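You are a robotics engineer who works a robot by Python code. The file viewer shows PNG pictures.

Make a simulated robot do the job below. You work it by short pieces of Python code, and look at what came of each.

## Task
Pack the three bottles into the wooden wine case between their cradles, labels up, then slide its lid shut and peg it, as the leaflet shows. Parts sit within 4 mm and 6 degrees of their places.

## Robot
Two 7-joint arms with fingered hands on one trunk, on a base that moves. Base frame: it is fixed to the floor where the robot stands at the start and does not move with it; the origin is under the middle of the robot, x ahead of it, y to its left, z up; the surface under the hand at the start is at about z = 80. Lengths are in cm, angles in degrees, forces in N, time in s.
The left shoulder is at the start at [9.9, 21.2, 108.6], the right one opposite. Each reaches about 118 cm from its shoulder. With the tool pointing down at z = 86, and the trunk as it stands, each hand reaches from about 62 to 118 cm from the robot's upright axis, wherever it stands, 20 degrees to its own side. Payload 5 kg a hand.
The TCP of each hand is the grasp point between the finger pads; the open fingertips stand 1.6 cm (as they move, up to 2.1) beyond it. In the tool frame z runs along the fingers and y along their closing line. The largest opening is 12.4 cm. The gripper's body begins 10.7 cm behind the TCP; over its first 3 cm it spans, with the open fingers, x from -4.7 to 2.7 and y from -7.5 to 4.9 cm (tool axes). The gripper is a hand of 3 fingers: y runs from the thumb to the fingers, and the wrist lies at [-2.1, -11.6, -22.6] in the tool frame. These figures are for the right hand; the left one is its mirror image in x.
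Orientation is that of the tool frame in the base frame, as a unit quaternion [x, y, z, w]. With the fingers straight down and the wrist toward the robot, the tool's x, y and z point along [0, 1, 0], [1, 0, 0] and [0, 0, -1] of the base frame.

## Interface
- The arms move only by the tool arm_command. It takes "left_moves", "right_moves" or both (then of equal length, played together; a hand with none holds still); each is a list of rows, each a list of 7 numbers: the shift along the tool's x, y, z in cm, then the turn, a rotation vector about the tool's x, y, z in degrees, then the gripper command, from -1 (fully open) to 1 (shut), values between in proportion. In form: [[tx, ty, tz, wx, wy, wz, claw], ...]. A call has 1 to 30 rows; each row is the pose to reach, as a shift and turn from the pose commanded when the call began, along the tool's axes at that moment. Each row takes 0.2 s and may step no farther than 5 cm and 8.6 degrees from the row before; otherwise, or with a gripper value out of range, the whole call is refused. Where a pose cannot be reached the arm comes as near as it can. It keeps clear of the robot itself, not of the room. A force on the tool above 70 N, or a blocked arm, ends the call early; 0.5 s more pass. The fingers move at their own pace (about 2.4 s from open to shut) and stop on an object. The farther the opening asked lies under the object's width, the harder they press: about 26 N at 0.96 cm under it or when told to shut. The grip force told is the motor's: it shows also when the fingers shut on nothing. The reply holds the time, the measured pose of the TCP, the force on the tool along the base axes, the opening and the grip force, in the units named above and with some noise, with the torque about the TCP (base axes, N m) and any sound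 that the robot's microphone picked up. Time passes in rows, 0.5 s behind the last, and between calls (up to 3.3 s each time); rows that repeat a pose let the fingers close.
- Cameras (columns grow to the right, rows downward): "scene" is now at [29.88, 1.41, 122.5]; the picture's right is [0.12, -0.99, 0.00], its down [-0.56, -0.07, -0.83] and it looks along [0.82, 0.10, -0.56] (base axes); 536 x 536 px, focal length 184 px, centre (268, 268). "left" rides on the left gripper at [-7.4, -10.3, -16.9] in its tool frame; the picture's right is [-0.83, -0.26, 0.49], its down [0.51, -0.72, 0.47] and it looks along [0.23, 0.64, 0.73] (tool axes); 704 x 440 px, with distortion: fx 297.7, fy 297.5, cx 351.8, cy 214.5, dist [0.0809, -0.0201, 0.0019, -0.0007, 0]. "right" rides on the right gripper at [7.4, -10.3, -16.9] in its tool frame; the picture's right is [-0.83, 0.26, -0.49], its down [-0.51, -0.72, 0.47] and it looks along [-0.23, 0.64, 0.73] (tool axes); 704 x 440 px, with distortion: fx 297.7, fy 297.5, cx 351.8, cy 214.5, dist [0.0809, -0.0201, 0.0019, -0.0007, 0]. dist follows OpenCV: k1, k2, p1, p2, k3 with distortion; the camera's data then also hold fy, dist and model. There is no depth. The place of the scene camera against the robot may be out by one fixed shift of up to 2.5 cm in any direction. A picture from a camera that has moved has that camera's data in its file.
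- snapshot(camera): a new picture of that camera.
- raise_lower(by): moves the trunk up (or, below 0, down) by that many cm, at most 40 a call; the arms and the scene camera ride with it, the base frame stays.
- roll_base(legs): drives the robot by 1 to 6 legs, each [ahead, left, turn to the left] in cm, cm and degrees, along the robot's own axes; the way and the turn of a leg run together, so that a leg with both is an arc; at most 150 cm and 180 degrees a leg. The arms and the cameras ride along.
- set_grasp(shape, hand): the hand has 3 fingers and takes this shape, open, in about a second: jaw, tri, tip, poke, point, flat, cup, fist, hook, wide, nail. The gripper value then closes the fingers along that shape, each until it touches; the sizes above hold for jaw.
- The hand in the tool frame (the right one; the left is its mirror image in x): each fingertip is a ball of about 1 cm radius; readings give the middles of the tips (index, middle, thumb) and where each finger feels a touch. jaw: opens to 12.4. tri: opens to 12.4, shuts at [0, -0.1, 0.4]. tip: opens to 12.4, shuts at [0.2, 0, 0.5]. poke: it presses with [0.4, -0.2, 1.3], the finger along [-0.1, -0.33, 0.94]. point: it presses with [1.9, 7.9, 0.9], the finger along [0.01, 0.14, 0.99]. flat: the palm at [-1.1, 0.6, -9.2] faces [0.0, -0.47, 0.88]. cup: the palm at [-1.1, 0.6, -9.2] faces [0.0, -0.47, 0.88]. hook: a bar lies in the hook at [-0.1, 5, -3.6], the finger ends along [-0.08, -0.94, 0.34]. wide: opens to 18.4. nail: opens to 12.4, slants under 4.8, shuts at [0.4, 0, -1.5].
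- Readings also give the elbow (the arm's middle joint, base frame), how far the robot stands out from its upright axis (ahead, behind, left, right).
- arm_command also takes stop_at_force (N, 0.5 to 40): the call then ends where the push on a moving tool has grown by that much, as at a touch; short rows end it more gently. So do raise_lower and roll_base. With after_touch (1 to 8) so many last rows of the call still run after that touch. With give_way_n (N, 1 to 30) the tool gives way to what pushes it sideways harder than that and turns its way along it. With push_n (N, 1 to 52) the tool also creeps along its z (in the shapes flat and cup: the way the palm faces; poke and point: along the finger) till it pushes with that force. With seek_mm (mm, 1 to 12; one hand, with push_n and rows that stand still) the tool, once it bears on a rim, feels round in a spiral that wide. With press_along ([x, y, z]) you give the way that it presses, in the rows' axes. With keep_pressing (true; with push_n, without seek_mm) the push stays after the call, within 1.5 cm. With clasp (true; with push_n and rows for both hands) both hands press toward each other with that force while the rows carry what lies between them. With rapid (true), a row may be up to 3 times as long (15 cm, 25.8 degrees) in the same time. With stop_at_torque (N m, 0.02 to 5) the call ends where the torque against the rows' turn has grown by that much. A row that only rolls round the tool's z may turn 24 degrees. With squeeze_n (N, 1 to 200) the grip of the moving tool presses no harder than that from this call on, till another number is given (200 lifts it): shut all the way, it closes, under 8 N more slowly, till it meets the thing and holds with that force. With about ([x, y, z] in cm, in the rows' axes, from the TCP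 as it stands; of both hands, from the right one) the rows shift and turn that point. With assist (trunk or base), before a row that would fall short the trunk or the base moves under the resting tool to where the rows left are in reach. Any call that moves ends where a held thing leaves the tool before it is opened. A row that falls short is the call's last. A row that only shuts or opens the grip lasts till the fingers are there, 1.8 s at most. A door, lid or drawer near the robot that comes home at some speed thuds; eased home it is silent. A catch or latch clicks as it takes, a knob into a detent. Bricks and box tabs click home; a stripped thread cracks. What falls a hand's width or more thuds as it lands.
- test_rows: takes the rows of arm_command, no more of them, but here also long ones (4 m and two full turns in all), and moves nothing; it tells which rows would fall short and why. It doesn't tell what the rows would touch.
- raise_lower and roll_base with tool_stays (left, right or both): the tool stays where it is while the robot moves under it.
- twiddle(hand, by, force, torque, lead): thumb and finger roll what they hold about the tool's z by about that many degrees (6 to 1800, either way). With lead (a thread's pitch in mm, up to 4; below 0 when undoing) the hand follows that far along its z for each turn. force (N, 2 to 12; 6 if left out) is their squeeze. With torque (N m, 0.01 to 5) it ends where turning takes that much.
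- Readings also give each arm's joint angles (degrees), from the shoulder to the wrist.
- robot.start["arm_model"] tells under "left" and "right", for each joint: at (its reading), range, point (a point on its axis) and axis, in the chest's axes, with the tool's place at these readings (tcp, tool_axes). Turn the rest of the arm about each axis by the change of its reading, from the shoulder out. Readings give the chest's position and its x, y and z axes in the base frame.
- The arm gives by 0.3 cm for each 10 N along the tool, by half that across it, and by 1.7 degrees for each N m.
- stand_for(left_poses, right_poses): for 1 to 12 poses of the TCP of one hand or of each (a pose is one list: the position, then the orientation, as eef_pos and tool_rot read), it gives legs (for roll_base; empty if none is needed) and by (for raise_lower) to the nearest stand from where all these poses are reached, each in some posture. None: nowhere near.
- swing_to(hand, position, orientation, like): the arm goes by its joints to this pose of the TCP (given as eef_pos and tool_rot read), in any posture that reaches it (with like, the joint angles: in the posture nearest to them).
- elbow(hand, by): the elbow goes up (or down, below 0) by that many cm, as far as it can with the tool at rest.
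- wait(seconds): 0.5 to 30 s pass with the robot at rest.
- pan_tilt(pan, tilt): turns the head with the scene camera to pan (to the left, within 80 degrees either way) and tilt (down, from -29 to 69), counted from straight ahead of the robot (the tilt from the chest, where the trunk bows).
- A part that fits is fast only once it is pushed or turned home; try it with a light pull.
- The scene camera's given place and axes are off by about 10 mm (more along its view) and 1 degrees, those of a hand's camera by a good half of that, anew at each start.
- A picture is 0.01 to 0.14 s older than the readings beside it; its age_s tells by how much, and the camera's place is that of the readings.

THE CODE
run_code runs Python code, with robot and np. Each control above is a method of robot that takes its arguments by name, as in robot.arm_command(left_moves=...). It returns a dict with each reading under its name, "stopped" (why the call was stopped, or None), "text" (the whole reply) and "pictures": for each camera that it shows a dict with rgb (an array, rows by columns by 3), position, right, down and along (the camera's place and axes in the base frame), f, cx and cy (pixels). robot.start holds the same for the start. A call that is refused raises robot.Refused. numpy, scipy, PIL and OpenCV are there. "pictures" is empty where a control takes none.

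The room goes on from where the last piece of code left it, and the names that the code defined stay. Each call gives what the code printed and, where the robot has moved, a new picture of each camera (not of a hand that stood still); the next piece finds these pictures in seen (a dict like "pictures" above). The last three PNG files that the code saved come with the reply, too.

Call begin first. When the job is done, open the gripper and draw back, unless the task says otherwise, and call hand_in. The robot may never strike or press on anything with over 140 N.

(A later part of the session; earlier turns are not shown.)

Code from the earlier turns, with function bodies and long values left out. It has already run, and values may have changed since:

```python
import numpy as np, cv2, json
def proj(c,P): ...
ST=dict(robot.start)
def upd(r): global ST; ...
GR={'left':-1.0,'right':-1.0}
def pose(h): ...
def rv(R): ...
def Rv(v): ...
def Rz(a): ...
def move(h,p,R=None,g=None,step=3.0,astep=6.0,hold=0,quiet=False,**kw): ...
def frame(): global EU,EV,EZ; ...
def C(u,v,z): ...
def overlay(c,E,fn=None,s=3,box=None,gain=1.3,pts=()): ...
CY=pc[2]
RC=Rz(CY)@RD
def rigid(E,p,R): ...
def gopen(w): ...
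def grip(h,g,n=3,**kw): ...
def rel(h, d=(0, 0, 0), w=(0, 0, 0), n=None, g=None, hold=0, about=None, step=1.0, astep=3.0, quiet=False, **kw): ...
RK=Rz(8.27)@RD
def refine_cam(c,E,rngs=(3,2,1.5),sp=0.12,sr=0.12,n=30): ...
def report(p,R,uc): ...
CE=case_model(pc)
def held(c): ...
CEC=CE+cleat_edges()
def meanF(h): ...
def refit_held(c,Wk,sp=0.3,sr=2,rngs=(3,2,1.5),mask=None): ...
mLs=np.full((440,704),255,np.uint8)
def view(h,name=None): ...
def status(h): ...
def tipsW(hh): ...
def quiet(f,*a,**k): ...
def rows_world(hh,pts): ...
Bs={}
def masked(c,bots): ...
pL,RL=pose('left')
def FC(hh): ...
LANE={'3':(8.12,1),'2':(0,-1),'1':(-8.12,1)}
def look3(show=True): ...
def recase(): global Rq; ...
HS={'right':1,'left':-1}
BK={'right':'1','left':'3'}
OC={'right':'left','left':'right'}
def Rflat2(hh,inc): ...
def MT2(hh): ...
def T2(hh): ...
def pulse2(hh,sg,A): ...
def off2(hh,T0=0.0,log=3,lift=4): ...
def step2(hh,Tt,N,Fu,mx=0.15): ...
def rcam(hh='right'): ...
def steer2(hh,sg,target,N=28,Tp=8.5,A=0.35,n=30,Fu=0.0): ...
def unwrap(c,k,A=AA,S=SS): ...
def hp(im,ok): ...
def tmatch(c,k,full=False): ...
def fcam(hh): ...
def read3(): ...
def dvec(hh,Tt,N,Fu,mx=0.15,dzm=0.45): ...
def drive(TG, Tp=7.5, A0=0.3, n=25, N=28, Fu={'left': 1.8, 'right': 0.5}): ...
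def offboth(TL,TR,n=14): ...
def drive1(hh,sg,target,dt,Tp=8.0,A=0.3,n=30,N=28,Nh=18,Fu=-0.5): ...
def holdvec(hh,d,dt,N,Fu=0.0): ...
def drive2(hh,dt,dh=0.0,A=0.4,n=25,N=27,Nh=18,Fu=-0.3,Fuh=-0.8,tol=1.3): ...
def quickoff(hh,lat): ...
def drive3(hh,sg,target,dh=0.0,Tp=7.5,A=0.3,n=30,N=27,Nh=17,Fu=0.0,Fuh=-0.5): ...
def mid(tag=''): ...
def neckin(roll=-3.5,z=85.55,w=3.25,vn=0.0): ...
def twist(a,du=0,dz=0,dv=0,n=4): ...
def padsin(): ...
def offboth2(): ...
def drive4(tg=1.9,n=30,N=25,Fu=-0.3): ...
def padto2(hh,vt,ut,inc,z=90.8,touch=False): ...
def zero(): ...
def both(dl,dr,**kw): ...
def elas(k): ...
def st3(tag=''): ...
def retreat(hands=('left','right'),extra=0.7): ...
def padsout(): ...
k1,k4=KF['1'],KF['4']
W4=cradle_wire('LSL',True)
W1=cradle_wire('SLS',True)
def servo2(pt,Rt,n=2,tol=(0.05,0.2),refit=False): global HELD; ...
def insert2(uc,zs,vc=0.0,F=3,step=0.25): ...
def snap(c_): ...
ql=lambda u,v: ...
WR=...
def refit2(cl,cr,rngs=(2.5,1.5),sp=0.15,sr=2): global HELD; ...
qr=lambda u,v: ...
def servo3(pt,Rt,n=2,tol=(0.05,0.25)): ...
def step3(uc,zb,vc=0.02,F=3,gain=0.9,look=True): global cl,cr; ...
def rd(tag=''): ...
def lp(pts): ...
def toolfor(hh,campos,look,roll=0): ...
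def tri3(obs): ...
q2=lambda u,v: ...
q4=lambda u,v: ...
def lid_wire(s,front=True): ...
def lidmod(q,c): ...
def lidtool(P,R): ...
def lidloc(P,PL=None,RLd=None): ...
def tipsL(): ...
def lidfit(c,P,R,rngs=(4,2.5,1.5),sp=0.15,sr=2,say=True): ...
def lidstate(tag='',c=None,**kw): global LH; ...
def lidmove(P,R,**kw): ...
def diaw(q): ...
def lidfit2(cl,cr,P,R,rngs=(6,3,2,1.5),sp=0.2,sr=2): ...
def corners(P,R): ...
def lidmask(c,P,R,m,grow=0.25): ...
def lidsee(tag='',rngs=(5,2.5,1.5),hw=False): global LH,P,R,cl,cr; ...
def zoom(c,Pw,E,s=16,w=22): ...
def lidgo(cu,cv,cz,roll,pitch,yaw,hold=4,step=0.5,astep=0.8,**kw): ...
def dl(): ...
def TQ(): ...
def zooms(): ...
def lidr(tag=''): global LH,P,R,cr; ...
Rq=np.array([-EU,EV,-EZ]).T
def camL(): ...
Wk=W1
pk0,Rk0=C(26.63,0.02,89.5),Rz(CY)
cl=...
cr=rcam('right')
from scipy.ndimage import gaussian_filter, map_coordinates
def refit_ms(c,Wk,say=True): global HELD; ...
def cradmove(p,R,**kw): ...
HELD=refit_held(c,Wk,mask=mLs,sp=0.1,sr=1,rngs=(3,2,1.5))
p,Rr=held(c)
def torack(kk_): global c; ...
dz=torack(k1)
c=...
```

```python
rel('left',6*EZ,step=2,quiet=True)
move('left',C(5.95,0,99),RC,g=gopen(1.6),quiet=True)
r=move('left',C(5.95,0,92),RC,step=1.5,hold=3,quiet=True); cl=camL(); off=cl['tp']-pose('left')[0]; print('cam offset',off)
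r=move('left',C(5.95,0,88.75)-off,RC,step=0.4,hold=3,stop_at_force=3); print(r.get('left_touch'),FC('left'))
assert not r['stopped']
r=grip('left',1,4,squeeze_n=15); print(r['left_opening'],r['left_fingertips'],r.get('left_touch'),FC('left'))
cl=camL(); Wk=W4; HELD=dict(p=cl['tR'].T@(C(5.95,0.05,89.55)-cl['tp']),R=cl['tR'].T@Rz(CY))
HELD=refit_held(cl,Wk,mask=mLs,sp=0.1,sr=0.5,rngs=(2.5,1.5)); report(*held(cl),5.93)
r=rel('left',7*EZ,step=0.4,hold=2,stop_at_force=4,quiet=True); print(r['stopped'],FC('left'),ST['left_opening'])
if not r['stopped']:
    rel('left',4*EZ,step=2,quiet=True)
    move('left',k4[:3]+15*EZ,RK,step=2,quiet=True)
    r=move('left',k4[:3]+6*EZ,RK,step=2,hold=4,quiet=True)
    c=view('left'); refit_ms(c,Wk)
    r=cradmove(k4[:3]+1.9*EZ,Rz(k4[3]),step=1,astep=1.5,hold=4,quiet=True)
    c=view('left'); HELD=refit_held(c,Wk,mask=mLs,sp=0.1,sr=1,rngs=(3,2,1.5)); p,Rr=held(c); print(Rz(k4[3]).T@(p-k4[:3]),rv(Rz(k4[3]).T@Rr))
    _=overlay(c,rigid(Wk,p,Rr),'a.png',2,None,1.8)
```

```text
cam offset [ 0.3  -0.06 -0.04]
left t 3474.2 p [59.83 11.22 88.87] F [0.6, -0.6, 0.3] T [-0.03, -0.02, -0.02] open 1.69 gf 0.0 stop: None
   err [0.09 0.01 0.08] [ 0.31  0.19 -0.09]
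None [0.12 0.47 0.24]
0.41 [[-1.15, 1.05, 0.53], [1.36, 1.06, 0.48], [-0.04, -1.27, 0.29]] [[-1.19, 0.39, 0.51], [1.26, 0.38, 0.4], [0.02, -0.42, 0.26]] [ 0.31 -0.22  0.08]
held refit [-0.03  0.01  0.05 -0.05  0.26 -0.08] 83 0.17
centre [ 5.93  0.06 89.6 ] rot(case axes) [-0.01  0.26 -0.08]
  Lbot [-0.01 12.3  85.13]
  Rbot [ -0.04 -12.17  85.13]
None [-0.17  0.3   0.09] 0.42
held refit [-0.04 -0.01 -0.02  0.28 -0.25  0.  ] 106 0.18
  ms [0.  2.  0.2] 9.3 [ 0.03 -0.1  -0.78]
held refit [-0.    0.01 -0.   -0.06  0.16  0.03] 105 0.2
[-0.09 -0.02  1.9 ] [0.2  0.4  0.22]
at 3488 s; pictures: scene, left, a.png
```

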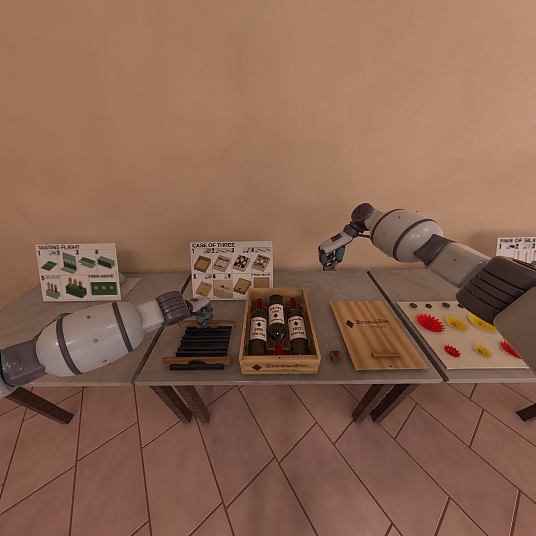

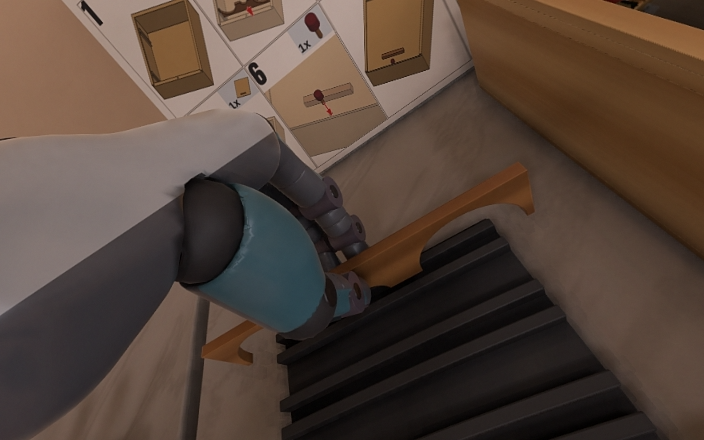

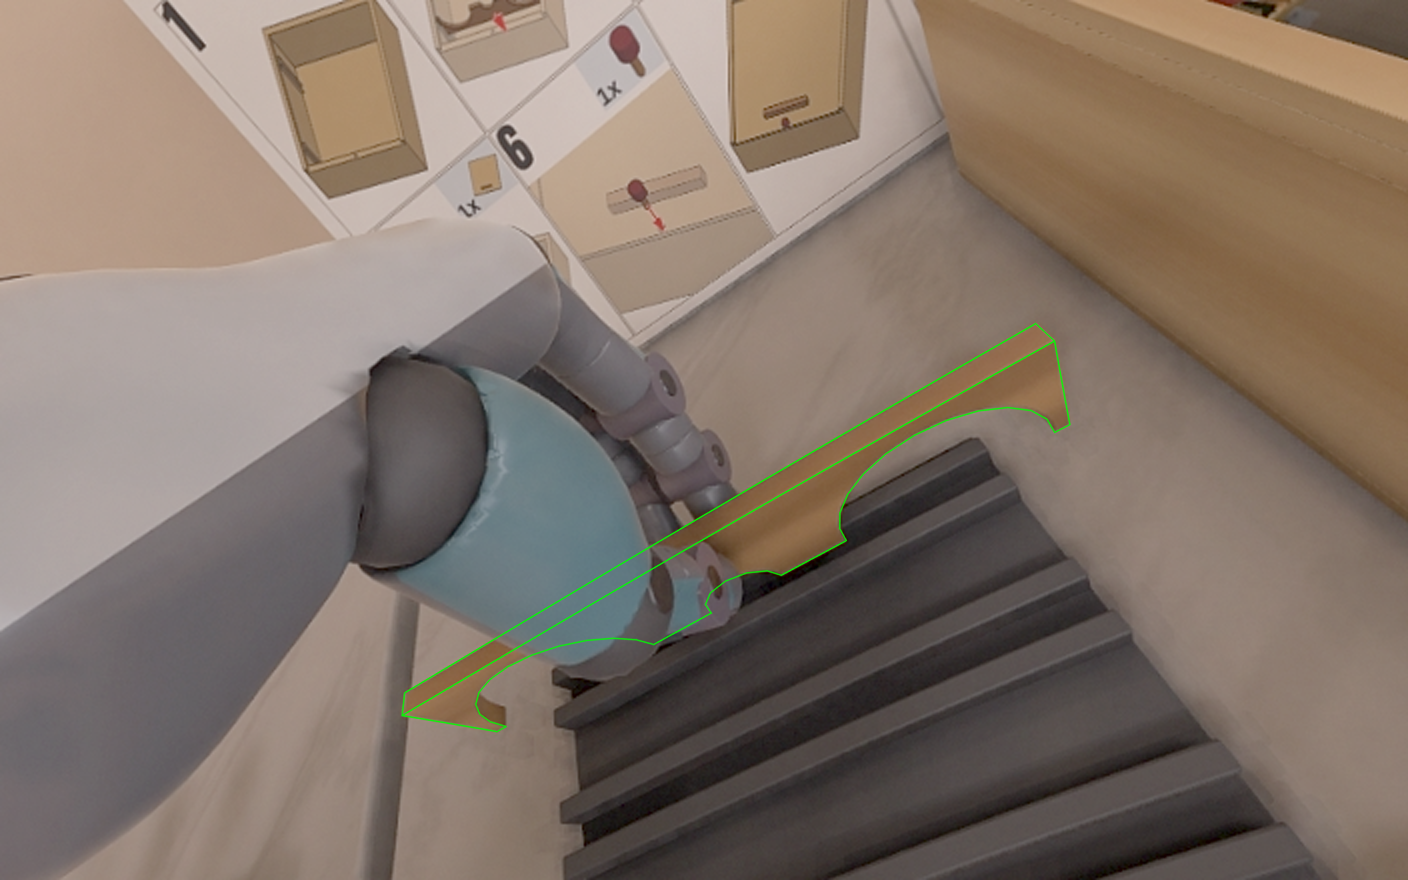

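```python
dz=torack(k4)
assert dz<0.35
grip('left',gopen(1.5),4); r=rel('left',3*EZ,step=0.5,stop_at_force=4,quiet=True); r=rel('left',9*EZ,step=2,hold=3,quiet=True)
c=view('left'); _=overlay(c,rigid(W4,k4[:3],Rz(k4[3]))+rigid(W1,k1[:3],Rz(k1[3])),'b.png',1.5,None,1.8)
move('left',C(20,22,106),RC,quiet=True)
move('left',pL,RL,g=gopen(8.4),hold=3,quiet=True); status('left')
move('right',C(20.3,-22,101),Rq,quiet=True)
upd(robot.set_grasp(shape='flat',hand='right')); GR['right']=-1
move('right',C(20.3,-14,101),Rq,hold=3,quiet=True); status('right')
recase(); vs=look3(False)
```

```text
0.4247951068741571 [-0.2  -0.29 -0.47]
seat [ 0.03  0.07 -0.11] [ 0.14 -0.24  3.81]
left q [85.6, 22.1, -64.1, 54.7, 103.9, -97.5, -52.2] elbow [44.33, 48.28, 122.39] arm clr (np.float64(17.2), 'leaf', 8)
right q [81.2, 46.3, -71.1, 87.5, 104.9, -69.7, -56.3] elbow [47.46, -41.72, 122.9] arm clr (np.float64(24.39), 'caseR', 8)
5 175 med 0.27 [54.05 10.31  8.42]
2.5 155 med 0.19 [54.05 10.31  8.43]
1.5 159 med 0.19 [54.05 10.31  8.44]
dia R/L [-9.8 -9.9] 3 u 1.23 v_body 8.18 v_neck 7.85 roll -8.9 z 84.99 | psi -9.8
dia R/L [11.1 11.1] 2 u 31.54 v_body 0.25 v_neck -0.08 roll 8.8 z 85.03 | psi 4.9
dia R/L [13.6 12.6] 1 u 1.40 v_body -8.09 v_neck -7.91 roll 11.4 z 84.94 | psi 10.9
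at 3513 s; pictures: scene, right, left, b.png
```

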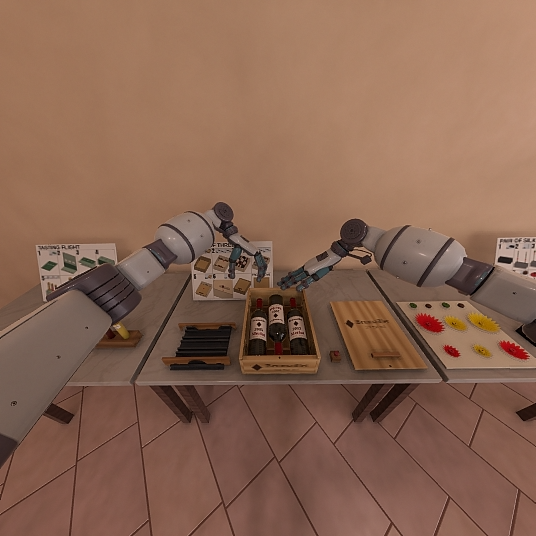

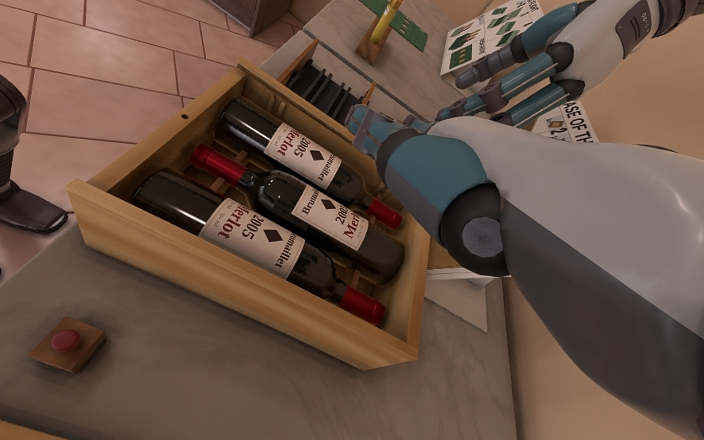

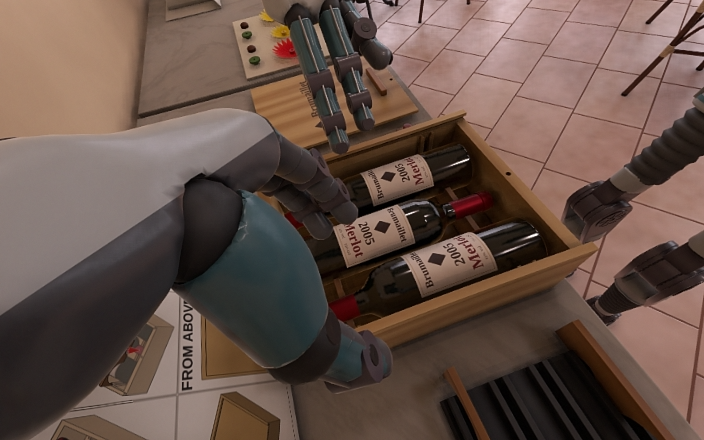

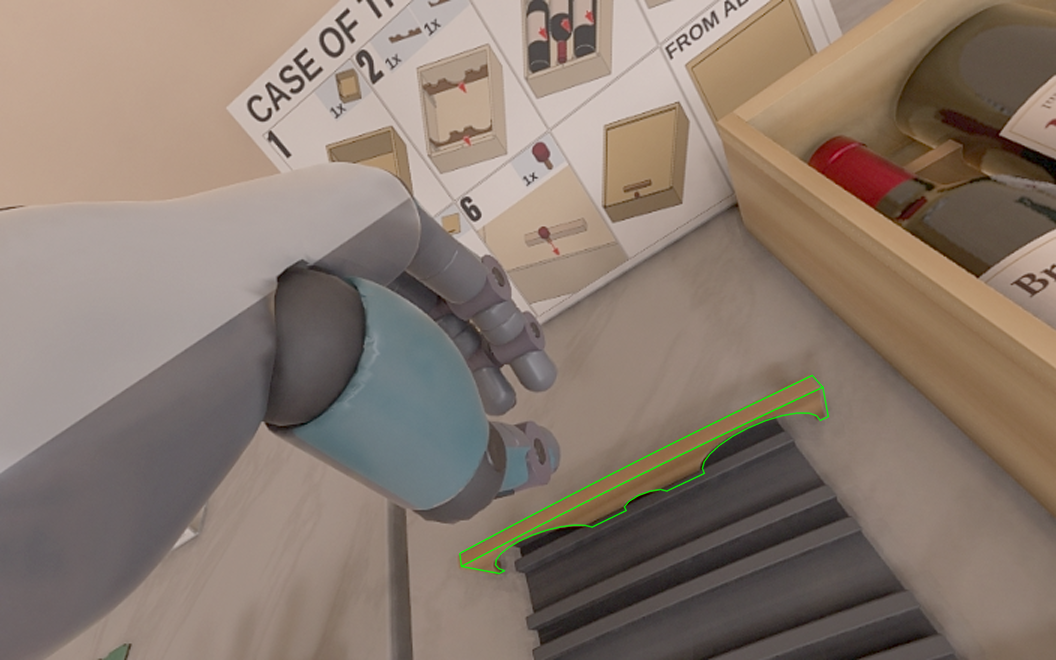

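```python
upd(robot.elbow(hand='right',by=6)); upd(robot.elbow(hand='left',by=3))
padsin()
B3=np.mean([read3() for i in range(3)],0); print(np.round(B3,2)); D0_={'left':-9.45,'right':10.25}; U0_={'left':1.23,'right':1.40}
def drive5(sg,tg,n=34,N=25,Fu=-0.2,Tmax=7.2):
    D=st3('start'); Tp={k:3.5 for k in HS}; A={k:0.22 for k in HS}
    for i in range(n):
        pr={k:sg[k]*D[k] for k in HS}; fin={k:pr[k]>tg[k]-0.35 and meanF(k)[2]>10 for k in HS}
        if all(fin.values()): print('   done'); break
        if max(sg[k]*(tipsW(k)[1][1]-LANE[BK[k]][0]) for k in HS)>1.2: print('   off top'); break
        mv={}; pu={}
        for k in HS:
            lead=(pr[k]-tg[k])-(pr[OC[k]]-tg[OC[k]]); ready=abs(meanF(k)[2]-N)<3; Tk=sg[k]*T2(k)
            if fin[k]: Tp[k]=min(Tp[k],3.0)
            elif ready and lead<1.0 and Tk>Tp[k]-1.3: Tp[k]=min(Tp[k]+0.8,Tmax)
            elif ready and lead>1.8: Tp[k]=max(min(Tp[k],Tk)-1.0,2.5)
            mv[k],ok=dvec(k,sg[k]*Tp[k],N,Fu,mx=0.12)
            pu[k]=sg[k]*A[k] if (ready and not fin[k] and lead<1.0 and Tk>Tmax-1.4) else None
        r=both(mv['left'],mv['right'],pl=pu['left'],pr=pu['right'])
        if r['stopped']: print('FORCE STOP',r['stopped']); zero(); break
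        D0=D; D=st3('P'+''.join(k[0] for k in HS if pu[k]).ljust(3))
        for k in HS:
            if pu[k]:
                e=sg[k]*(D[k]-D0[k]); A[k]=min(A[k]+0.05,0.5) if e<0.4 else (max(A[k]-0.08,0.15) if e>1.3 else A[k])
    return D
padto2('right',-7.5,20.1,47); padto2('left',7.5,20.1,47); zero()
D=drive5({'left':1,'right':-1},{'left':1.9,'right':1.9})
D=retreat()
```

```text
[-10.56   1.33  13.66   1.45  11.67  10.47   0.96   0.83]
start L N -0 Fu 0.1 v 7.43 T -0.1 d -9.4 u 1.18 e [0. 0. 0.]| R N -0 Fu -0.0 v -7.39 T -0.2 d 10.2 u 1.40 e [0. 0. 0.]| M 0.3 -0.1
P    L N -0 Fu -0.3 v 7.40 T -0.2 d -9.4 u 1.18 e [ 0. -0.  0.]| R N 0 Fu 0.3 v -7.48 T -0.2 d 9.9 u 1.40 e [ 0.  -0.1 -0.1]| M -0.1 -0.1
P    L N 3 Fu 0.1 v 7.20 T -2.2 d -9.8 u 1.18 e [ 0.1 -0.2  0. ]| R N 3 Fu 0.1 v -7.46 T 1.2 d 10.3 u 1.40 e [ 0.1 -0.1  0.1]| M -0.4 0.2
P    L N 5 Fu -0.1 v 7.16 T 0.1 d -9.0 u 1.18 e [-0.1 -0.5  0.8]| R N 6 Fu 0.3 v -7.51 T 2.1 d 10.4 u 1.40 e [0.2 0.1 0.4]| M -0.3 0.1
P    L N 9 Fu 1.3 v 7.22 T 1.0 d -8.6 u 1.18 e [ 0.  -0.6  1.1]| R N 10 Fu 0.7 v -7.48 T 3.5 d 10.6 u 1.35 e [0.1 0.3 0.8]| M -0.3 0.0
P    L N 12 Fu 0.8 v 7.27 T 2.2 d -7.3 u 1.18 e [ 0.  -0.7  1.4]| R N 12 Fu 1.0 v -7.60 T 2.0 d 9.9 u 1.40 e [0.1 0.4 1.3]| M -0.3 -0.8
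P    L N 16 Fu 1.1 v 7.37 T 3.5 d -5.9 u 1.23 e [ 0.2 -0.8  1.9]| R N 14 Fu 0.8 v -7.64 T -0.0 d 8.7 u 1.40 e [0.  0.5 1.7]| M -0.1 -0.4
P    L N 19 Fu 0.8 v 7.42 T 4.2 d -5.6 u 1.23 e [ 0.  -0.8  2.4]| R N 18 Fu 0.8 v -7.77 T -0.5 d 8.3 u 1.35 e [0.  0.6 2.1]| M -0.0 -0.4
P    L N 22 Fu 1.0 v 7.29 T 2.7 d -5.5 u 1.13 e [ 0.1 -1.   2.6]| R N 21 Fu 0.8 v -7.73 T -2.3 d 8.1 u 1.40 e [0.2 0.8 2.4]| M -0.2 0.2
P    L N 24 Fu 0.8 v 7.37 T 3.6 d -5.3 u 1.23 e [-0.  -1.   2.8]| R N 22 Fu 0.5 v -7.84 T -2.8 d 7.5 u 1.40 e [0.2 0.8 2.7]| M 0.0 0.0
P    L N 23 Fu 0.4 v 7.40 T 4.5 d -5.1 u 1.23 e [-0.  -0.9  2.9]| R N 23 Fu -0.2 v -8.16 T -5.1 d 6.7 u 1.35 e [0.  0.6 2.9]| M -0.0 0.4
P    L N 24 Fu 0.4 v 7.41 T 4.6 d -5.1 u 1.18 e [-0.1 -0.8  3. ]| R N 24 Fu 0.4 v -8.18 T -4.8 d 6.3 u 1.35 e [0.  0.5 3. ]| M -0.1 0.3
P    L N 25 Fu 0.4 v 7.48 T 4.1 d -5.1 u 1.18 e [ 0.  -0.7  3. ]| R N 25 Fu -0.2 v -8.23 T -5.3 d 5.7 u 1.35 e [-0.   0.5  3. ]| M -0.3 -0.1
P    L N 25 Fu 0.6 v 7.35 T 2.7 d -5.1 u 1.23 e [ 0.1 -0.8  2.9]| R N 23 Fu 0.0 v -8.38 T -6.2 d 5.7 u 1.35 e [0.1 0.5 2.9]| M 0.1 0.0
Pr   L N 25 Fu -0.3 v 7.36 T 3.2 d -5.1 u 1.18 e [ 0.  -0.8  2.8]| R N 24 Fu -0.3 v -8.51 T -5.6 d 5.9 u 1.40 e [0.  0.3 3. ]| M -0.3 0.2
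P    L N 24 Fu -0.5 v 7.34 T 4.4 d -5.0 u 1.23 e [ 0.  -0.9  2.9]| R N 24 Fu -0.2 v -8.47 T -6.0 d 5.8 u 1.35 e [0.1 0.4 3. ]| M -0.2 0.3
Pr   L N 24 Fu -0.1 v 7.54 T 5.5 d -4.9 u 1.23 e [ 0.1 -0.8  3. ]| R N 25 Fu 0.4 v -8.54 T -5.6 d 5.7 u 1.40 e [0.1 0.3 2.9]| M 0.2 0.7
P    L N 25 Fu -0.4 v 7.50 T 5.3 d -5.0 u 1.23 e [ 0.1 -0.8  3. ]| R N 24 Fu -0.5 v -8.52 T -5.9 d 5.8 u 1.40 e [0.1 0.4 3. ]| M 0.0 -0.0
Pr   L N 23 Fu 1.0 v 7.46 T 7.1 d -4.5 u 1.13 e [-0.1 -0.9  3. ]| R N 24 Fu -0.6 v -8.57 T -7.1 d 5.1 u 1.35 e [0.1 0.4 3. ]| M 0.0 -0.3
Prl  L N 24 Fu 0.2 v 7.37 T 4.6 d -4.3 u 1.18 e [-0.2 -1.   3.1]| R N 24 Fu -0.6 v -8.53 T -6.0 d 5.1 u 1.35 e [0.1 0.4 3. ]| M -0.2 -0.4
Pr   L N 24 Fu 0.1 v 7.37 T 6.7 d -4.1 u 1.18 e [-0.2 -1.1  3.1]| R N 24 Fu 0.2 v -8.58 T -7.7 d 4.8 u 1.40 e [0.  0.4 3.1]| M -0.1 -0.3
Prl  L N 25 Fu 0.1 v 7.48 T 8.0 d -3.7 u 1.18 e [-0.2 -1.   3. ]| R N 25 Fu 0.2 v -8.55 T -6.2 d 4.5 u 1.35 e [0.1 0.3 3.1]| M -0.3 -0.3
Prl  L N 25 Fu -0.0 v 7.57 T 7.1 d -3.4 u 1.23 e [-0.  -0.8  3. ]| R N 26 Fu -0.3 v -8.49 T -5.6 d 4.8 u 1.35 e [0.1 0.4 3.1]| M -0.3 -0.0
P    L N 25 Fu -0.5 v 7.57 T 7.1 d -3.4 u 1.23 e [-0.1 -0.8  3. ]| R N 26 Fu -0.1 v -8.51 T -4.8 d 4.7 u 1.35 e [0.1 0.4 3. ]| M -0.4 0.1
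P    L N 25 Fu -0.5 v 7.56 T 7.1 d -3.2 u 1.23 e [-0.  -0.8  3. ]| R N 24 Fu -0.6 v -8.54 T -6.6 d 4.4 u 1.35 e [0.2 0.5 3. ]| M -0.1 -0.3
Pr   L N 25 Fu -0.6 v 7.59 T 6.5 d -2.4 u 1.23 e [-0.1 -0.8  3. ]| R N 24 Fu -0.1 v -8.59 T -6.0 d 4.6 u 1.35 e [0.1 0.5 3.1]| M -0.3 -0.2
Pr   L N 26 Fu -1.3 v 7.72 T 5.9 d 0.5 u 1.23 e [-0.1 -0.6  2.9]| R N 25 Fu 0.2 v -8.57 T -6.7 d 3.7 u 1.40 e [0.1 0.5 3.1]| M -0.5 -0.4
Pr   L N 28 Fu -0.7 v 7.93 T 0.1 d 2.8 u 1.18 e [-0.1 -0.4  3. ]| R N 25 Fu 0.2 v -8.54 T -5.2 d 4.5 u 1.35 e [0.1 0.5 3. ]| M -0.8 -0.7
P    L N 24 Fu -0.0 v 7.85 T 0.8 d 4.0 u 1.23 e [ 0.  -0.6  2.8]| R N 24 Fu -0.6 v -8.56 T -6.1 d 4.2 u 1.40 e [0.1 0.5 3. ]| M -1.0 -1.1
Pr   L N 24 Fu -0.4 v 7.91 T 1.5 d 4.4 u 1.23 e [-0.1 -0.6  2.8]| R N 25 Fu -0.6 v -8.59 T -5.1 d 4.1 u 1.40 e [0.1 0.5 2.9]| M -1.0 -1.4
P    L N 25 Fu 0.4 v 7.94 T 2.5 d 4.4 u 1.18 e [-0.  -0.6  2.8]| R N 24 Fu -0.4 v -8.59 T -7.5 d 4.0 u 1.40 e [0.  0.6 3. ]| M -0.8 -1.6
Pr   L N 24 Fu -0.4 v 7.80 T 2.8 d 4.5 u 1.23 e [-0.  -0.8  2.7]| R N 25 Fu 0.0 v -8.62 T -6.2 d 4.0 u 1.40 e [0.1 0.5 3. ]| M -0.8 -1.5
Pr   L N 25 Fu 0.3 v 7.84 T 2.0 d 4.5 u 1.28 e [ 0.1 -0.7  2.8]| R N 24 Fu -0.1 v -8.57 T -7.2 d 3.6 u 1.40 e [0.  0.6 3. ]| M -0.8 -1.3
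Pr   L N 24 Fu -0.3 v 7.73 T 2.9 d 4.6 u 1.28 e [ 0.2 -0.9  2.9]| R N 24 Fu 0.5 v -8.62 T -5.8 d 3.4 u 1.35 e [0.  0.5 3. ]| M -0.9 -1.6
P    L N 24 Fu -0.3 v 7.81 T 2.0 d 4.5 u 1.28 e [-0.  -0.8  2.9]| R N 24 Fu 0.1 v -8.62 T -6.3 d 3.6 u 1.40 e [0.  0.5 3. ]| M -1.0 -1.2
off   L N 0 Fu -0.3 v 7.48 T -0.3 d 11.1 u 1.28 e [ 0.1 -0.3 -0.3]| R N -0 Fu 0.1 v -8.34 T 0.2 d 7.6 u 1.35 e [0.1 0.3 0. ]| M -0.8 -1.3
at 3595 s; pictures: scene, right, left
```

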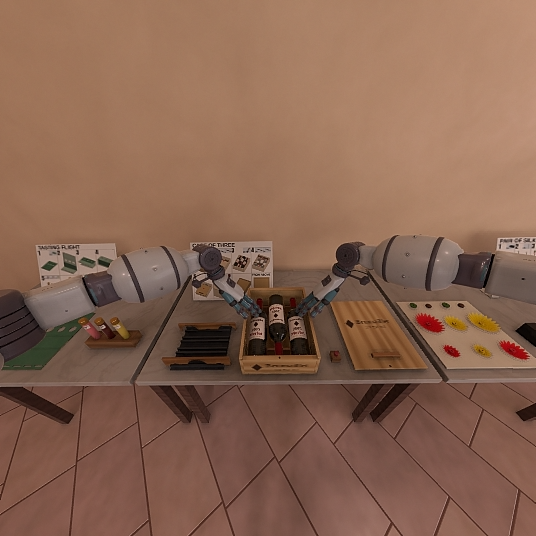

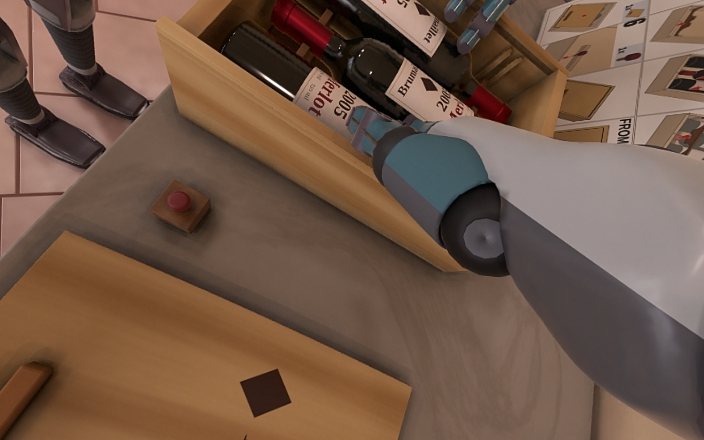

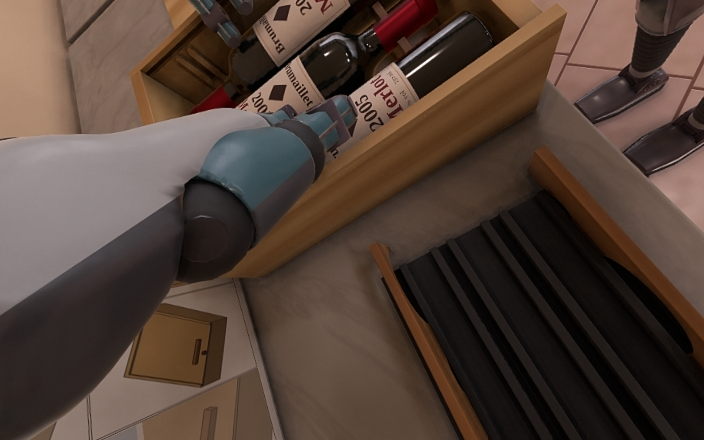

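```python
def one(hh,d,p=None,hold=2,n=2):
    z=0*EV; return both(d if hh=='left' else z,d if hh=='right' else z,n=n,hold=hold,pl=p if hh=='left' else None,pr=p if hh=='right' else None)
def rdx():
    x=read3()-B3; sh=(x[4]+x[5])/2
    return {'left':x[0]+D0_['left'],'right':x[2]+D0_['right'],'M':sh,'uleft':U0_['left']+x[1],'uright':U0_['right']+x[3]}
def st4(hh,tag=''):
    D=rdx(); D['c']=D[hh]-SH(D)
    print(tag,'N %.0f Fu %.1f v %.2f T %.1f | d %.1f u %.2f ev %.2f| other %.1f M %.1f'%(meanF(hh)[2],FC(hh)[0],tipsW(hh)[1][1],T2(hh),D['c'],D['u'+hh],elas(hh)[1],D[OC[hh]],D['M'])); return D
SH=lambda D:D['M']*0.8
def push(hh,sg,tg,N=25,Fu=0.0,n=45,Tmax=7.8):
    D=st4(hh,'start'); A=0.2; loaded=False; last=0
    for i in range(n):
        rem=tg-sg*D['c']; F=meanF(hh); Tk=sg*T2(hh)
        if F[2]>12 and rem<0.5: print('   done'); break
        if sg*(tipsW(hh)[1][1]-LANE[BK[hh]][0])>1.3: print('   off top'); break
        loaded=loaded or abs(F[2]-N)<2.5; pu=None
        if not loaded: mv,ok=dvec(hh,sg*3.5,N,Fu,mx=0.12)
        else:
            mv,ok=dvec(hh,T2(hh),N,Fu,mx=0.0)
            s=0 if last>0.9 else (0.08 if Tk<4 else 0.05 if rem>4 else 0.03)
            if Tk>Tmax: s=0
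            if Tk>Tmax-1.2 and last<0.3: pu=sg*A
            mv=mv+sg*s*EV
        r=one(hh,mv,pu)
        if r['stopped']: print('FORCE STOP',r['stopped']); zero(); break
        D0=D; D=st4(hh,'P' if pu else ' '); last=sg*(D['c']-D0['c'])
        if pu: A=min(A+0.04,0.45) if last<0.3 else max(A-0.05,0.15)
    return D
def letgo(hh,dh,k=0.033,gain=0.55,dz=0.3,Fu=0.0):
    D=st4(hh,'rel'); first=True
    for i in range(22):
        F=meanF(hh)
        if F[2]<1.2 and not first: break
        e=float(np.clip((dh-D['c'])*0.064*gain,-0.12,0.12)); z=dz
        if abs(T2(hh))>1.0+0.08*F[2] and T2(hh)*(D['c']-dh)>0: e=-float(np.clip(T2(hh)*0.035,-0.2,0.2)); z=0 if abs(T2(hh))>1.5+0.1*F[2] else dz*0.5
        if F[2]<4.5: z=0.55
        du=-float(np.clip(0.03*(Fu-F@EU)-0.08*z,-0.1,0.1))
        r=one(hh,(e+HS[hh]*k*min(8*z,F[2]))*EV+z*EZ+du*EU); first=False
        if r['stopped']: print('FORCE STOP',r['stopped']); break
        D=st4(hh,'  -')
    one(hh,0.8*EZ); return st4(hh,'off')
rel('right',1.5*EZ,quiet=True)
padto2('left',9.3,20.2,49); zero()
D=push('left',-1,2.3)
D=letgo('left',D['c']+1.3)
```

```text
start N -0 Fu -0.1 v 9.33 T 0.3 | d 12.1 u 1.28 ev 0.00| other 7.6 M -1.1
  N 0 Fu -0.2 v 9.36 T 0.2 | d 12.1 u 1.28 ev 0.03| other 7.5 M -1.1
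  N 2 Fu 0.4 v 9.27 T -0.1 | d 11.5 u 1.28 ev -0.06| other 7.8 M -1.1
  N 6 Fu -0.2 v 9.43 T -1.2 | d 11.1 u 1.28 ev 0.13| other 7.6 M -1.2
  N 10 Fu -0.3 v 9.27 T -1.7 | d 10.8 u 1.28 ev 0.02| other 7.6 M -1.3
  N 13 Fu -0.1 v 9.29 T -2.5 | d 10.7 u 1.28 ev 0.08| other 7.4 M -1.5
  N 18 Fu -0.3 v 9.07 T -5.1 | d 8.0 u 1.28 ev -0.12| other 7.5 M -1.3
  N 21 Fu -0.6 v 9.15 T -4.4 | d 7.4 u 1.28 ev -0.13| other 7.5 M -1.5
  N 23 Fu -0.6 v 9.26 T -3.5 | d 9.7 u 1.28 ev -0.07| other 7.5 M -1.5
  N 25 Fu -0.6 v 9.24 T -3.4 | d 9.5 u 1.28 ev -0.02| other 7.4 M -1.5
  N 24 Fu -0.2 v 9.11 T -3.6 | d 9.4 u 1.28 ev -0.07| other 7.5 M -1.4
  N 25 Fu 0.1 v 9.23 T -3.9 | d 9.5 u 1.28 ev 0.14| other 7.5 M -1.6
  N 24 Fu -0.1 v 9.04 T -4.2 | d 7.1 u 1.28 ev 0.02| other 7.5 M -1.5
  N 25 Fu -0.3 v 9.51 T -2.0 | d 9.5 u 1.23 ev 0.49| other 7.5 M -1.6
  N 22 Fu 0.3 v 8.79 T -7.9 | d 5.0 u 1.28 ev -0.14| other 7.5 M -1.6
  N 26 Fu -0.6 v 8.83 T -8.4 | d 5.1 u 1.28 ev -0.11| other 7.5 M -1.8
P N 26 Fu -0.0 v 8.86 T -6.7 | d 5.1 u 1.28 ev -0.09| other 7.5 M -1.7
P N 26 Fu 0.1 v 8.96 T -5.1 | d 5.1 u 1.23 ev 0.06| other 7.5 M -1.7
  N 26 Fu 0.2 v 8.96 T -5.9 | d 5.2 u 1.23 ev 0.12| other 7.5 M -1.8
  N 28 Fu 0.1 v 8.83 T -7.3 | d 4.9 u 1.28 ev 0.03| other 7.5 M -1.6
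P N 27 Fu 0.1 v 8.86 T -7.9 | d 4.8 u 1.28 ev 0.13| other 7.4 M -1.7
P N 25 Fu -0.1 v 9.01 T -7.7 | d 4.8 u 1.33 ev 0.28| other 7.4 M -1.7
P N 22 Fu 0.6 v 8.79 T -9.8 | d 4.3 u 1.28 ev 0.11| other 7.4 M -1.9
  N 27 Fu 0.7 v 8.79 T -10.3 | d 4.1 u 1.28 ev 0.09| other 7.4 M -1.9
P N 27 Fu -0.0 v 8.94 T -7.8 | d 4.1 u 1.28 ev 0.25| other 7.5 M -1.7
P N 17 Fu 0.7 v 7.88 T -6.9 | d -10.3 u 1.23 ev -0.80| other 7.4 M -1.8
   done
rel N 17 Fu 0.7 v 7.88 T -6.9 | d -10.3 u 1.23 ev -0.80| other 7.4 M -1.8
  - N 21 Fu 1.4 v 8.10 T -0.3 | d -7.8 u 1.23 ev -0.78| other 7.5 M -1.9
  - N 20 Fu 2.4 v 8.12 T 4.6 | d -7.3 u 1.23 ev -0.64| other 7.7 M -1.6
  - N 21 Fu 1.1 v 7.97 T 2.9 | d -7.8 u 1.23 ev -0.62| other 7.6 M -1.7
  - N 20 Fu 0.3 v 8.00 T 0.7 | d -9.0 u 1.23 ev -0.46| other 7.6 M -1.6
  - N 17 Fu 0.3 v 8.08 T 1.2 | d -9.2 u 1.23 ev -0.29| other 7.6 M -1.6
  - N 16 Fu 0.1 v 8.00 T -0.7 | d -9.4 u 1.23 ev -0.30| other 7.7 M -1.5
  - N 12 Fu 0.1 v 7.97 T -0.2 | d -9.5 u 1.23 ev -0.27| other 7.6 M -1.7
  - N 10 Fu 0.3 v 7.92 T -0.2 | d -9.5 u 1.23 ev -0.26| other 7.9 M -1.7
  - N 8 Fu 0.1 v 8.02 T -0.6 | d -9.8 u 1.23 ev -0.09| other 7.9 M -1.5
  - N 5 Fu 0.0 v 8.01 T 0.1 | d -9.6 u 1.23 ev -0.05| other 7.9 M -1.6
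  - N 4 Fu -0.3 v 8.15 T -0.7 | d -9.7 u 1.23 ev 0.14| other 7.9 M -1.6
  - N 0 Fu 0.1 v 7.79 T -0.1 | d -9.3 u 1.18 ev -0.12| other 7.9 M -1.8
off N 0 Fu 0.4 v 7.82 T -0.2 | d -9.5 u 1.18 ev -0.10| other 8.0 M -1.5
at 3652 s; pictures: scene, right, left
```

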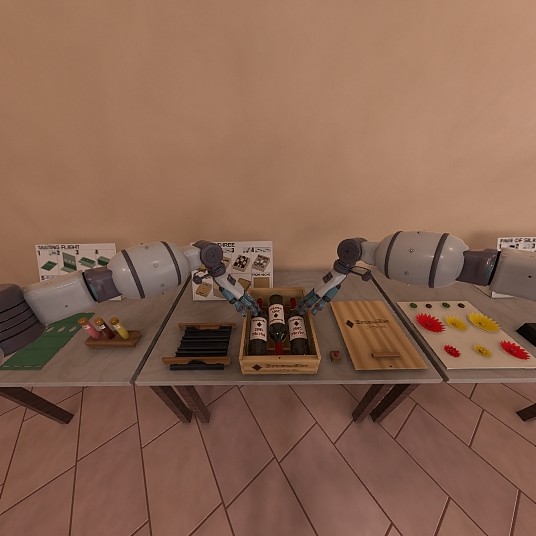

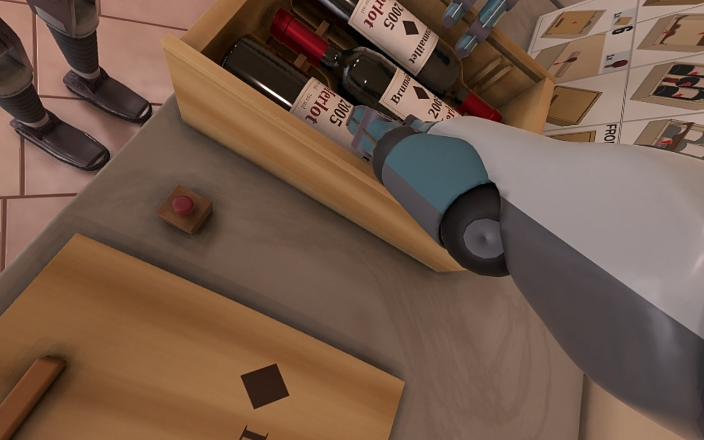

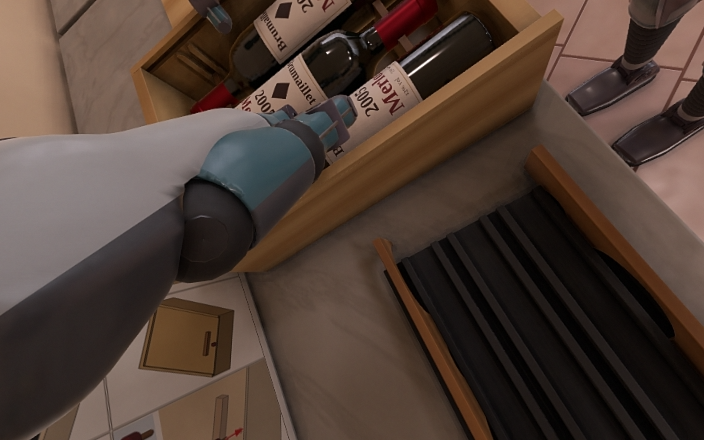

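```python
def keeper(hh,u=20.5,N=5):
    s=-HS[hh]; t_=tipsW(hh)[1]
    if t_[2]<92.6: rel(hh,(92.8-t_[2])*EZ,quiet=True)
    t_=tipsW(hh)[1]; rel(hh,(s*12.75-t_[1])*EV+(u-t_[0])*EU+(92.8-t_[2])*EZ,hold=3,quiet=True)
    t_=tipsW(hh)[1]; r=rel(hh,(91.85-N*0.11-t_[2])*EZ,n=2,hold=3,quiet=True); print('keeper',FC(hh),tipsW(hh)[1],r.get(hh+'_touch'))
keeper('right')
def setdown(hh,v,N,u=20.2):
    t_=tipsW(hh)[1]; rel(hh,(v-t_[1])*EV+(u-t_[0])*EU+(90.1-t_[2])*EZ,hold=2,quiet=True)
    t_=tipsW(hh)[1]; zc=85.0+np.sqrt(4.5**2-(v-LANE[BK[hh]][0])**2)
    rel(hh,(zc-N/8.5-t_[2])*EZ+(v-t_[1]-HS[hh]*0.033*N)*EV,n=3,hold=3,quiet=True)
def stroke(hh,sg,v0,N,L=2.6,up=1.0):
    setdown(hh,v0,N); D=rdx(); F=meanF(hh)[2]; Tt=T2(hh)
    r=upd(robot.arm_command(**{hh+'_moves':rows_world(hh,[sg*L*EV+up*EZ,sg*L*EV+(up+2)*EZ,sg*L*EV*0.6+(up+2)*EZ,sg*0.8*EV+2.2*EZ,sg*0.8*EV+2.2*EZ,sg*0.8*EV+2.2*EZ])}))
    D2=rdx(); print('stroke N %.1f T %.1f | d %.1f -> %.1f u %.2f | other %.1f M %.1f keeper %.1f'%(F,Tt,D[hh]-SH(D),D2[hh]-SH(D2),D2['u'+hh],D2[OC[hh]]-SH(D2),D2['M'],meanF(OC[hh])[2]),r['stopped'] or ''); return D2[hh]-SH(D2)
move('left',C(20.2,7.3,91.5)-Rflat2('left',48)@MT2('left'),Rflat2('left',48),hold=2,quiet=True)
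for N_ in (5,7,9):
    d_=stroke('left',1,7.2,N_)
    if d_>-6: break
```

```text
keeper [-0.14 -2.2   5.34] [ 20.62 -12.57  91.61] [None, [-1.45, 13.43, -1.82], None]
stroke N 5.2 T -1.7 | d -9.5 -> -9.1 u 1.18 | other 9.0 M -2.1 keeper 4.5 
stroke N 6.3 T -2.7 | d -9.7 -> -9.3 u 1.18 | other 9.2 M -1.9 keeper 4.8 
stroke N 7.3 T -3.6 | d -10.3 -> -9.1 u 1.18 | other 9.3 M -2.1 keeper 4.6
at 3669 s; pictures: scene, right, left
```

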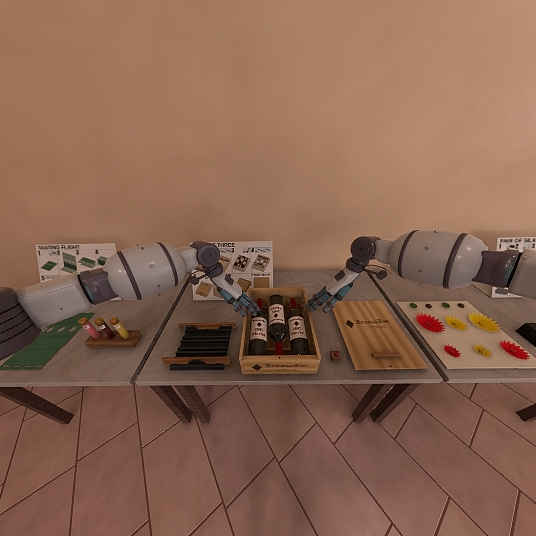

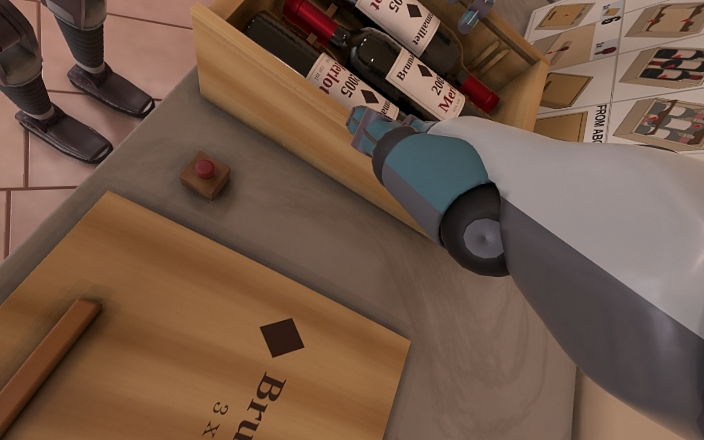

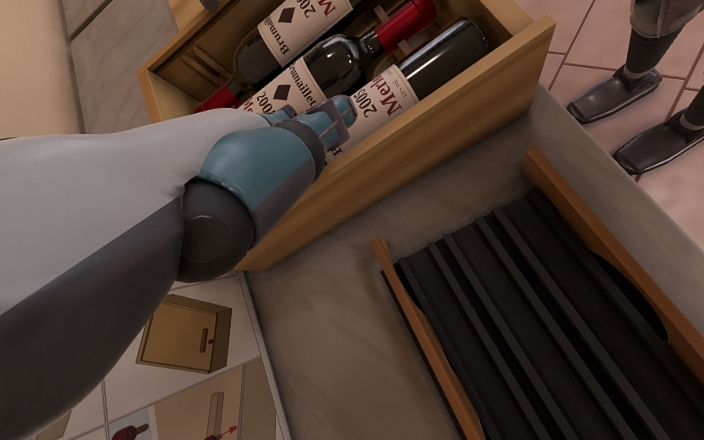

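```python
for N_ in (11,13,15,17,19,21):
    d_=stroke('left',1,7.3,N_,up=1.0+0.04*(N_-9))
    if d_>-7.5: break
```

```text
stroke N 6.9 T -1.5 | d -9.2 -> -5.1 u 1.18 | other 9.4 M -2.2 keeper 4.4
at 3674 s; pictures: scene, left
```

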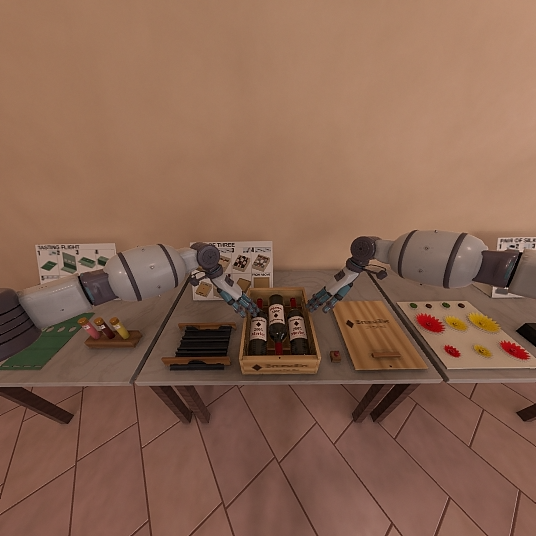

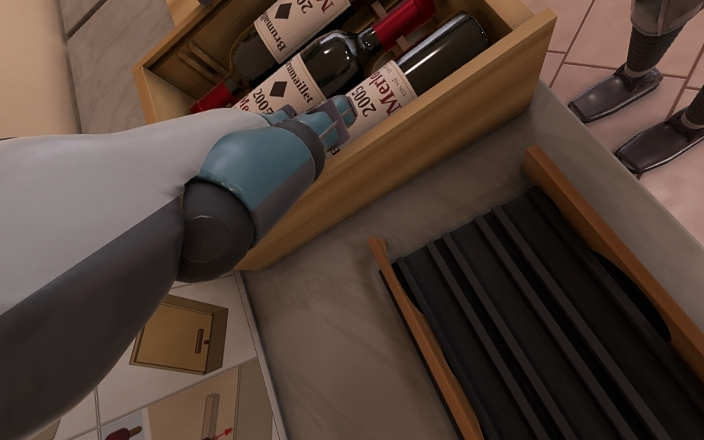

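```python
def show(tag):
    D=rdx(); print(tag,'t %.0f L %.1f R %.1f M %.1f'%(ST['time_s'],D['left']-SH(D),D['right']-SH(D),D['M']),FC('left'),FC('right'))
t_=tipsW('left')[1]; rel('left',(93-t_[2])*EZ,quiet=True); t_=tipsW('left')[1]
rel('left',(12.7-t_[1])*EV+(92.3-t_[2])*EZ,hold=3,quiet=True); show('over rim')
for i in range(8):
    r=rel('left',-0.08*EZ,n=1,hold=3,quiet=True)
    if r.get('left_touch'): break
show('touch'); 
def graze():
    pts=[(-0.25*i)*EU+0.05*(-1)**i*EZ for i in range(1,11)]+[(-2.5+0.25*i)*EU+0.05*(-1)**i*EZ*(i<10) for i in range(1,11)]+[0*EU]*2
    upd(robot.arm_command(left_moves=rows_world('left',pts)))
for i in range(3):
    graze(); show('graze, keeper on')
```

```text
over rim t 3677 L -5.1 R 9.4 M -2.1 [ 0.17 -0.19 -0.35] [0.04 0.17 5.15]
touch t 3682 L -5.0 R 9.5 M -2.2 [0.44 0.13 0.26] [-0.17 -1.05  4.79]
graze, keeper on t 3686 L -5.1 R 9.4 M -2.1 [-0.18  0.09  0.79] [ 0.11 -1.38  5.24]
graze, keeper on t 3691 L -5.3 R 9.1 M -2.1 [ 0.08 -0.3   0.57] [-0.07  0.48  3.7 ]
graze, keeper on t 3696 L -5.2 R 9.2 M -2.2 [-0.24 -0.04  0.34] [-0.2   0.04  4.35]
at 3696 s; pictures: scene, left
```

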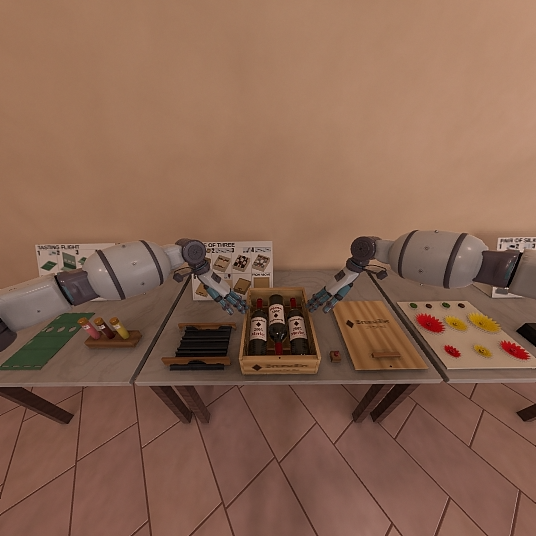

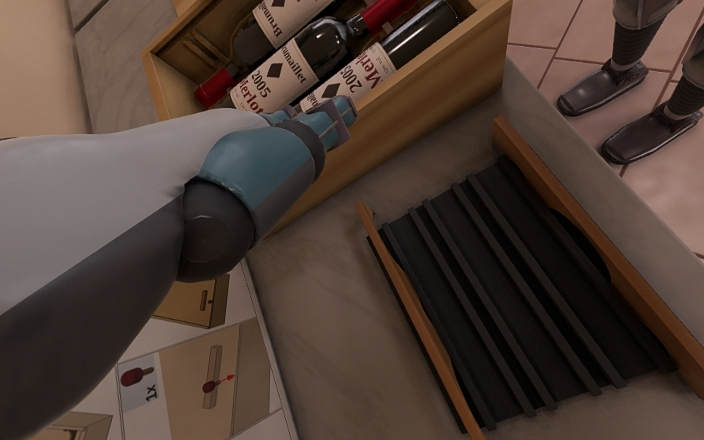

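```python
rel('right',1.6*EZ,n=2,hold=3,quiet=True); show('keeper off')
for i in range(3):
    graze(); show('graze, keeper off')
```

```text
keeper off t 3698 L -5.5 R 9.4 M -1.7 [-0.44 -0.04  0.97] [-0.02 -0.25  0.21]
graze, keeper off t 3702 L -5.8 R 9.4 M -1.7 [-0.66 -0.14  0.41] [-0.23  0.11 -0.62]
graze, keeper off t 3707 L -5.8 R 9.5 M -1.7 [ 0.   -0.45  0.75] [ 0.03 -0.05 -0.11]
graze, keeper off t 3711 L -6.0 R 9.5 M -1.7 [-0.54 -0.08  0.57] [-0.33 -0.09 -0.33]
at 3711 s; pictures: scene, right
```

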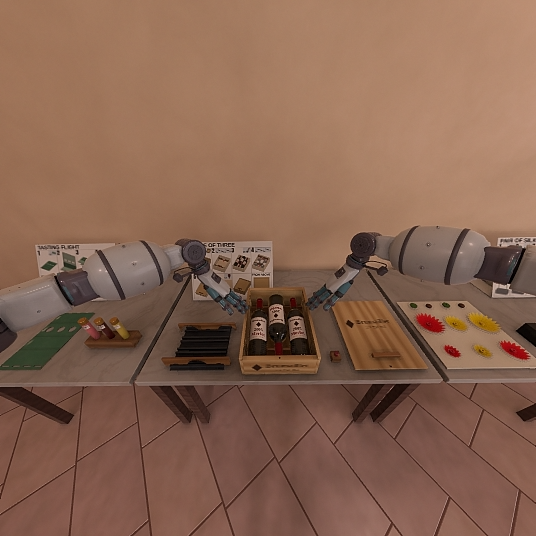

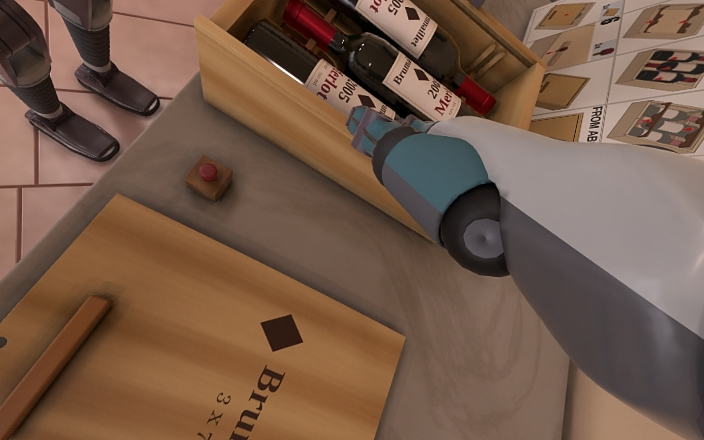

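```python
def taps(n=7):
    pts=[]
    for i in range(n): pts+=[0.35*EZ,0.35*EZ,-0.1*EZ,-0.1*EZ]
    upd(robot.arm_command(left_moves=rows_world('left',pts+[0.35*EZ]*2))); upd(robot.arm_command(left_moves=rows_world('left',[-0.35*EZ]*3)))
taps(); show('taps, keeper off')
taps(); show('taps, keeper off')
keeper('right'); show('keeper on')
taps(); show('taps, keeper on')
taps(); show('taps, keeper on')
```

```text
taps, keeper off t 3718 L -7.2 R 9.8 M -1.8 [0.29 0.86 0.88] [ 0.06  0.04 -0.28]
taps, keeper off t 3725 L -8.6 R 9.8 M -1.7 [0.56 0.33 1.09] [-0.2  -0.12  0.08]
keeper [ 0.05 -1.7   4.96] [ 20.61 -12.66  91.82] [None, [-1.45, 13.37, -1.76], None]
keeper on t 3727 L -8.3 R 9.5 M -2.1 [ 0.08 -0.1   1.58] [ 0.05 -1.7   4.96]
taps, keeper on t 3734 L -8.6 R 9.5 M -2.0 [0.13 0.48 0.81] [ 0.14 -0.83  5.36]
taps, keeper on t 3742 L -8.6 R 10.0 M -2.1 [ 0.12 -0.17  0.33] [-0.02 -0.39  5.13]
at 3742 s; pictures: scene, right
```

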